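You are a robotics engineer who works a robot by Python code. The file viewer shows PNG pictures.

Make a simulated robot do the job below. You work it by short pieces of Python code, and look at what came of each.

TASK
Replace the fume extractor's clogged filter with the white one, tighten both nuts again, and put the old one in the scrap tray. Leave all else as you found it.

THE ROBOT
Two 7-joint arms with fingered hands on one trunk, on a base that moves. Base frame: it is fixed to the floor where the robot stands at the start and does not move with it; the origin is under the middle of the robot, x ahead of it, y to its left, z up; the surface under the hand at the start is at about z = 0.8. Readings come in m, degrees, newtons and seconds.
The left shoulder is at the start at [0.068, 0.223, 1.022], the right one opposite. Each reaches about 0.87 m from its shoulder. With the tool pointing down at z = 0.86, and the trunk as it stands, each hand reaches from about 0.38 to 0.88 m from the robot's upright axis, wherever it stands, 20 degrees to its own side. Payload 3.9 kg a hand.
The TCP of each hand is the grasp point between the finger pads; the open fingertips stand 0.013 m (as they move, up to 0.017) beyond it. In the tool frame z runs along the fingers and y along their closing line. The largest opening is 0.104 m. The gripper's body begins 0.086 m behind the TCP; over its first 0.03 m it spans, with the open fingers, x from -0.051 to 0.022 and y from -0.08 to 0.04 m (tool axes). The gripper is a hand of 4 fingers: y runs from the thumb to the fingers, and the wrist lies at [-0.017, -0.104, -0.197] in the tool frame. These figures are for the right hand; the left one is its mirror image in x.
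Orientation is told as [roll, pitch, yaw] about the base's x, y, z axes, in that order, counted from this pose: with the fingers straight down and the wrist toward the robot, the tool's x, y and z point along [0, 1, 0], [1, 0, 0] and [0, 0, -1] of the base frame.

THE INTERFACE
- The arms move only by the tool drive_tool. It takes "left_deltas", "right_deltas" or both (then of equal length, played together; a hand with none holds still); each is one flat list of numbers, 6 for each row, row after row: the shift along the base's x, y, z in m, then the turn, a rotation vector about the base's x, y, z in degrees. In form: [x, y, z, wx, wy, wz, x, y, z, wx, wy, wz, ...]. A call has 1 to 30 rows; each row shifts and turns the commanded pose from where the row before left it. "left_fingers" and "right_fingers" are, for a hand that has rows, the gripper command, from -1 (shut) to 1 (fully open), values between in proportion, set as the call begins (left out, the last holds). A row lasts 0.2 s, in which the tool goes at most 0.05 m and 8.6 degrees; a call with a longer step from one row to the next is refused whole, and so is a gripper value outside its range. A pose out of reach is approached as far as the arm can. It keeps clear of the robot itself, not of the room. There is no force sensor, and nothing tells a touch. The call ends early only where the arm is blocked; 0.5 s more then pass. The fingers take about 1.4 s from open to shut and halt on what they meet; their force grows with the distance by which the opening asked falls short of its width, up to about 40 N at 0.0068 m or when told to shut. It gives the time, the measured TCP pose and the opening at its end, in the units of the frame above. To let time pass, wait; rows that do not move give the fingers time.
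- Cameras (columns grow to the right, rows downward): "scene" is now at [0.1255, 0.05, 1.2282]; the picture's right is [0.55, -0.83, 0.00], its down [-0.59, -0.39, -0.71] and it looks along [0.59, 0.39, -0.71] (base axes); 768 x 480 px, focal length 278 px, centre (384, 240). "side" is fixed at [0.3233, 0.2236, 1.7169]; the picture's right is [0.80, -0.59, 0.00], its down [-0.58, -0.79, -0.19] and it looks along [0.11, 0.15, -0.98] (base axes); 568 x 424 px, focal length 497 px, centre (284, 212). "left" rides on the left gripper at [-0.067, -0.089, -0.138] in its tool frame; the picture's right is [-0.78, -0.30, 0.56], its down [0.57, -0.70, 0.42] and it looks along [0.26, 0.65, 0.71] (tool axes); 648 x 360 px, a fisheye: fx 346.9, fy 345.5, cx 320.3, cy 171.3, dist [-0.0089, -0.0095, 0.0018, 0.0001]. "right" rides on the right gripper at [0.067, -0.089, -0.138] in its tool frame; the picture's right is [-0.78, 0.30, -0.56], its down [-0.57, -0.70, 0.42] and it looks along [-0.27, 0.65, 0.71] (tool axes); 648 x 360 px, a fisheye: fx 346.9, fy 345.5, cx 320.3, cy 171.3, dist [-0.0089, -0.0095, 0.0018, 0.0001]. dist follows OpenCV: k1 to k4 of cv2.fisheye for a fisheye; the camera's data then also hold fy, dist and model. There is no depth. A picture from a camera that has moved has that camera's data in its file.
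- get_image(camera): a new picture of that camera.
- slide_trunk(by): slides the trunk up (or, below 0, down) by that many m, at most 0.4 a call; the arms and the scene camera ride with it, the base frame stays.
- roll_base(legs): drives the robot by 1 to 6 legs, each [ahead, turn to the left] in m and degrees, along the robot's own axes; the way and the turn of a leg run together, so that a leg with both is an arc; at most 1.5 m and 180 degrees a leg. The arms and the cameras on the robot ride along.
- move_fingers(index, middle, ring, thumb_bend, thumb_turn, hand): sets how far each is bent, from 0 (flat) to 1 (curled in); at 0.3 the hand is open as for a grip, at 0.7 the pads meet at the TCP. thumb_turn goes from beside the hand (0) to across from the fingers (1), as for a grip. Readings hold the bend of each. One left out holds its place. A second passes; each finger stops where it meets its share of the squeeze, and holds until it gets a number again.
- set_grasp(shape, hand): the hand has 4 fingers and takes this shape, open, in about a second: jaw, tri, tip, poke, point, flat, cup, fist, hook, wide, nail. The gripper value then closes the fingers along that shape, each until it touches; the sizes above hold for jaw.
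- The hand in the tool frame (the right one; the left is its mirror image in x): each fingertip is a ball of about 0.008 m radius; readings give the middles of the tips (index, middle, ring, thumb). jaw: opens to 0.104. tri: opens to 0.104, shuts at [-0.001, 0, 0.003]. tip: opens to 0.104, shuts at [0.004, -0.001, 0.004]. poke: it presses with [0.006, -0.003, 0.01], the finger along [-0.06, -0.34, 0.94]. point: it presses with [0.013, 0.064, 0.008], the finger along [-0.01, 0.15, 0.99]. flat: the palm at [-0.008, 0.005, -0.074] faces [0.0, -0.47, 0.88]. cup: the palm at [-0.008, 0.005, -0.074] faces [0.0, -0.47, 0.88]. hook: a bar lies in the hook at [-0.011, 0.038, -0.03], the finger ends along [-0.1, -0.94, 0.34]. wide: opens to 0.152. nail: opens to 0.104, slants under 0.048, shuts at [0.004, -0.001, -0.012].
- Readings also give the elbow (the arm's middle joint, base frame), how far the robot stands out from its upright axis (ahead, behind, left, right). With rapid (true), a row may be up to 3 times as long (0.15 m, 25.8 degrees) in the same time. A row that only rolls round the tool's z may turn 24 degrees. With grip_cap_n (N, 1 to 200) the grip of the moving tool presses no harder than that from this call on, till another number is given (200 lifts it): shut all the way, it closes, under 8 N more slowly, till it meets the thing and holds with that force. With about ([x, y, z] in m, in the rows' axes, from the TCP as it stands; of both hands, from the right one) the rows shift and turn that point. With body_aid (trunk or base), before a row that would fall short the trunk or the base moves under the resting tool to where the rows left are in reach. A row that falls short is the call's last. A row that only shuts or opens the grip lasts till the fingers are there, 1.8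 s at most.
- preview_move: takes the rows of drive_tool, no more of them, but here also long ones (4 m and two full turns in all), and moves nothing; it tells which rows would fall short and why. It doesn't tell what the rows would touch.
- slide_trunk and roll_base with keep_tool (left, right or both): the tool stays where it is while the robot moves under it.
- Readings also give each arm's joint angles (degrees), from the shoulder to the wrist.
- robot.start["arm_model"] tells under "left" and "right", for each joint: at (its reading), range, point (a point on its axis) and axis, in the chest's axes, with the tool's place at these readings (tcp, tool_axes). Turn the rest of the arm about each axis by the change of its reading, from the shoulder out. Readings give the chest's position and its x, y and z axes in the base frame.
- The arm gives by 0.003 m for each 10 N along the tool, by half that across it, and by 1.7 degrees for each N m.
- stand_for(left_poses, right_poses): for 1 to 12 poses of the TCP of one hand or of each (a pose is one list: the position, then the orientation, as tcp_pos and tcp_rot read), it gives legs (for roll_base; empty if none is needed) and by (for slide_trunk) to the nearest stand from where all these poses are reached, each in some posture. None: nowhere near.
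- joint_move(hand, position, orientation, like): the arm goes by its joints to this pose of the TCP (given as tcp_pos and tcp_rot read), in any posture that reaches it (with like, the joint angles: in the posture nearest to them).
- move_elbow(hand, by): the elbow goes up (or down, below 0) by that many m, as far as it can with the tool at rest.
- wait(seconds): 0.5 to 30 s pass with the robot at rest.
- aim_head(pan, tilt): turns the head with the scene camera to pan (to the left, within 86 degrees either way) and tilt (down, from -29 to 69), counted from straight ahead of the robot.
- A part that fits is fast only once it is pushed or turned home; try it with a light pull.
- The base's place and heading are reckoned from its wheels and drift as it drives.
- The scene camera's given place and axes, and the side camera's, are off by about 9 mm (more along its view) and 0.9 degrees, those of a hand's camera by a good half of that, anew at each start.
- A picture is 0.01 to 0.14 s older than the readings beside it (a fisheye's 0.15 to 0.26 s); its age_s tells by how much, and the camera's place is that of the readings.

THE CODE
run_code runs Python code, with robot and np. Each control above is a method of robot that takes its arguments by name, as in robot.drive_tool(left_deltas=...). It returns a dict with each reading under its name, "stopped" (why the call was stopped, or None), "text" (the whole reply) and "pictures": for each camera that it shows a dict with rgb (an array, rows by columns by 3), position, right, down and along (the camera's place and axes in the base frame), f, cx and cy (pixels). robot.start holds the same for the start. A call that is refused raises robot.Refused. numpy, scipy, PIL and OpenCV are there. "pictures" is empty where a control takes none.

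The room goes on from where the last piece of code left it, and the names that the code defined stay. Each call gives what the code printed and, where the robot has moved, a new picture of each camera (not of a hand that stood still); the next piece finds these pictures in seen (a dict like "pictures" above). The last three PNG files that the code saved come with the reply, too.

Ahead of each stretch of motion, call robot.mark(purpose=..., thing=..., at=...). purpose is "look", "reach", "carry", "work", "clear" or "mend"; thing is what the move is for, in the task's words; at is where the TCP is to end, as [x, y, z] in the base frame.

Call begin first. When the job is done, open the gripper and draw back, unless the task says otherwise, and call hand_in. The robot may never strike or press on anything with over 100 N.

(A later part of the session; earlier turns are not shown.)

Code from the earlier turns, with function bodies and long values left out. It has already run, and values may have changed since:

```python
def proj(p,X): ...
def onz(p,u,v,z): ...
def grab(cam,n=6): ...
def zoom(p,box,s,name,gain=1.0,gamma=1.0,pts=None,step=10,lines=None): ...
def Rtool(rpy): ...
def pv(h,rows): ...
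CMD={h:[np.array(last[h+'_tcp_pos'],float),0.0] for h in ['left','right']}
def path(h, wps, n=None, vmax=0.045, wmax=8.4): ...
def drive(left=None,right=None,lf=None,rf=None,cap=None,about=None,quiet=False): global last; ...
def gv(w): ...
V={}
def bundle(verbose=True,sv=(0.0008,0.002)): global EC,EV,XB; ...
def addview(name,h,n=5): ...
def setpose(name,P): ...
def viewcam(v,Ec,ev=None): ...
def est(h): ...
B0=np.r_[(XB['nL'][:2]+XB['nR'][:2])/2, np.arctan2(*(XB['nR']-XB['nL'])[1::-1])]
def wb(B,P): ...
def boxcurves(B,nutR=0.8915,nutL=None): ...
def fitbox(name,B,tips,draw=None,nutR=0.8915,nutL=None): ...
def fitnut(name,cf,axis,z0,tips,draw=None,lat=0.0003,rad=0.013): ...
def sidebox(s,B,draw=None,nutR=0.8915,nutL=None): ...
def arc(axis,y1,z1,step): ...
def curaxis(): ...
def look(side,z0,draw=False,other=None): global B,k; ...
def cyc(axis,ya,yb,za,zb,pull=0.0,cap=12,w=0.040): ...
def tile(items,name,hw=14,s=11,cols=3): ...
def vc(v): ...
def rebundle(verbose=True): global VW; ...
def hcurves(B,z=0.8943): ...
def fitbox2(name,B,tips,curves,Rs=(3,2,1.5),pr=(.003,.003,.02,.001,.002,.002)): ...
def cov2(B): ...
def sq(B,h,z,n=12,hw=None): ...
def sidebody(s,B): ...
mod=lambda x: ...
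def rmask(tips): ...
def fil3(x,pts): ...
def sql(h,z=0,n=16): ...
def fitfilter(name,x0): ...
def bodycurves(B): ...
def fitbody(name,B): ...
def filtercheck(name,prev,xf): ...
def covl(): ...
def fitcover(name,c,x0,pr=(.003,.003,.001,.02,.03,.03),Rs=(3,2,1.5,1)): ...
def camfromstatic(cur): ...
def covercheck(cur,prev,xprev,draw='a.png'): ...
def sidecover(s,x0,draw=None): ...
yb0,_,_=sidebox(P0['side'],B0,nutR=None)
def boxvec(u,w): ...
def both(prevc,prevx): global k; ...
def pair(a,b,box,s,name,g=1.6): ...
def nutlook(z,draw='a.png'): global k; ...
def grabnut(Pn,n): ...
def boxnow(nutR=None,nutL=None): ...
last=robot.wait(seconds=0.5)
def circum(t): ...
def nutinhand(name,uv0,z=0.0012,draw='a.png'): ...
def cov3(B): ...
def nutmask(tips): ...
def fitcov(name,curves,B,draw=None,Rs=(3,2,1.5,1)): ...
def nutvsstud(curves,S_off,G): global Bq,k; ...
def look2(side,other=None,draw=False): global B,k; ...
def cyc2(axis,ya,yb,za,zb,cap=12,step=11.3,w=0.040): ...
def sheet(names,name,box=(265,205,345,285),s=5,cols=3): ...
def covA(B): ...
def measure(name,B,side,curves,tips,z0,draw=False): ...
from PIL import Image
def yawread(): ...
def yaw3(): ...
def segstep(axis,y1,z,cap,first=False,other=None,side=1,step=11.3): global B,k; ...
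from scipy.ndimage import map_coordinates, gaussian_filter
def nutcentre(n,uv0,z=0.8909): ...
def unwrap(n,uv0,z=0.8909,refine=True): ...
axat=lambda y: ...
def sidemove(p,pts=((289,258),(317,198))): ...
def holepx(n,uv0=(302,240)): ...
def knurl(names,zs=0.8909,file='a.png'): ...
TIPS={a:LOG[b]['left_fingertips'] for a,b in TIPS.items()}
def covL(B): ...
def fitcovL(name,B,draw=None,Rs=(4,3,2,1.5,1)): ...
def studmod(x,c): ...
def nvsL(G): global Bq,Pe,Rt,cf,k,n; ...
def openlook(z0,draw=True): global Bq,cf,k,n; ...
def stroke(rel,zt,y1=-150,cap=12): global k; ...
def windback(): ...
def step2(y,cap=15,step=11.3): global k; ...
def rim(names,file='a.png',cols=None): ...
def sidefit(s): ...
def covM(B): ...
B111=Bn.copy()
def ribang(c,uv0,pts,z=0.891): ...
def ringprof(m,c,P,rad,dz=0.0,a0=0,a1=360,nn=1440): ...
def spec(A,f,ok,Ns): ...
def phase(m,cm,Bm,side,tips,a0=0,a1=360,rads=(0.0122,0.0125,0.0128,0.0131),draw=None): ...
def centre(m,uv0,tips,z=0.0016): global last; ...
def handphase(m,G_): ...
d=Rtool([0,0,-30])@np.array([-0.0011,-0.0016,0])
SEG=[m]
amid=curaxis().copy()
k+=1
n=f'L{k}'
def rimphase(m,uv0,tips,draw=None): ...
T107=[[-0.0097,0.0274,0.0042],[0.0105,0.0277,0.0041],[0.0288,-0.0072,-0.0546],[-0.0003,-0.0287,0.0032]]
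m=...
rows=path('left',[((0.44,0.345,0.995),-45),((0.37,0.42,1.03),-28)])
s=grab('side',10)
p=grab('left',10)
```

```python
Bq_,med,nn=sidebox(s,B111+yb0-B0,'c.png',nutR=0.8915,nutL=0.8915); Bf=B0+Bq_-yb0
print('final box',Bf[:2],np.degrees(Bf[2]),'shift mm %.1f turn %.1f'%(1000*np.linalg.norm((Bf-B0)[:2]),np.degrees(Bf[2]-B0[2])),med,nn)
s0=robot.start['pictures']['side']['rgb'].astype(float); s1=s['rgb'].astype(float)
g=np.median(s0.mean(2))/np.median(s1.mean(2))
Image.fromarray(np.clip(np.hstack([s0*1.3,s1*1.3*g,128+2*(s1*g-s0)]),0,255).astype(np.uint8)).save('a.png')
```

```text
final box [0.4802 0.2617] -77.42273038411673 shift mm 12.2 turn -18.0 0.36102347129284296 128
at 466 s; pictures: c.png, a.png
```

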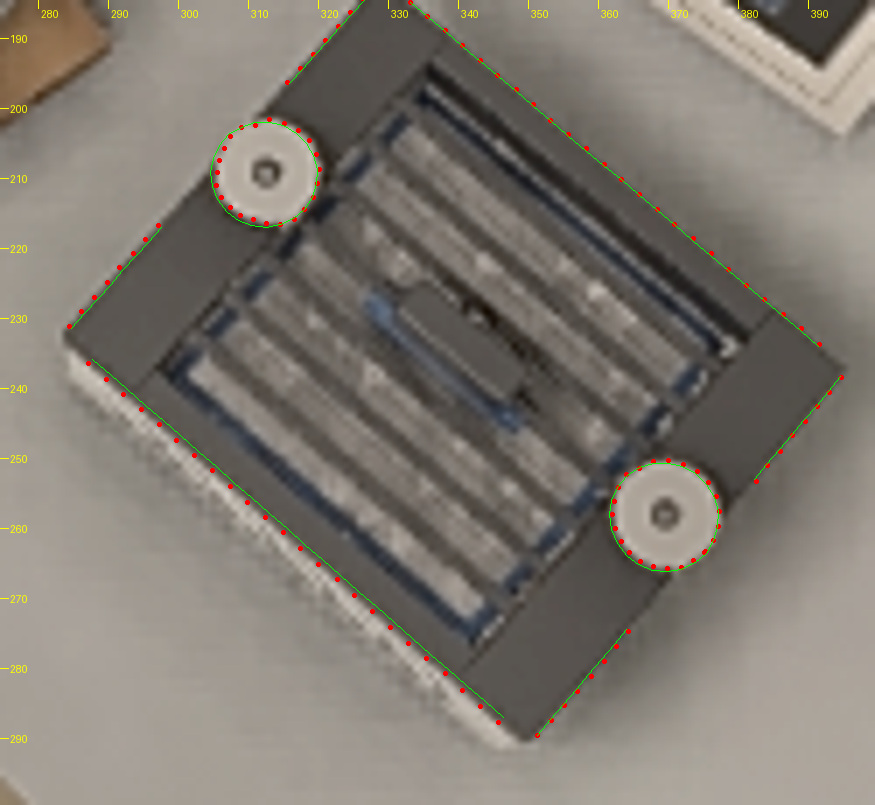

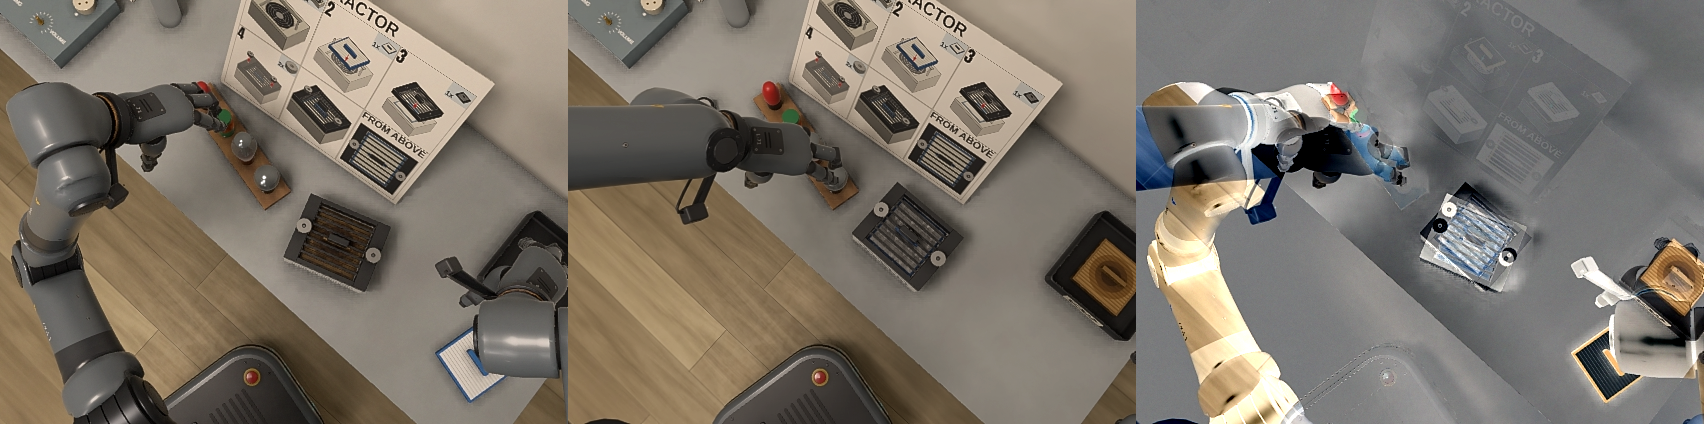

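Request:
hand_in()

```text
Handed in.
```

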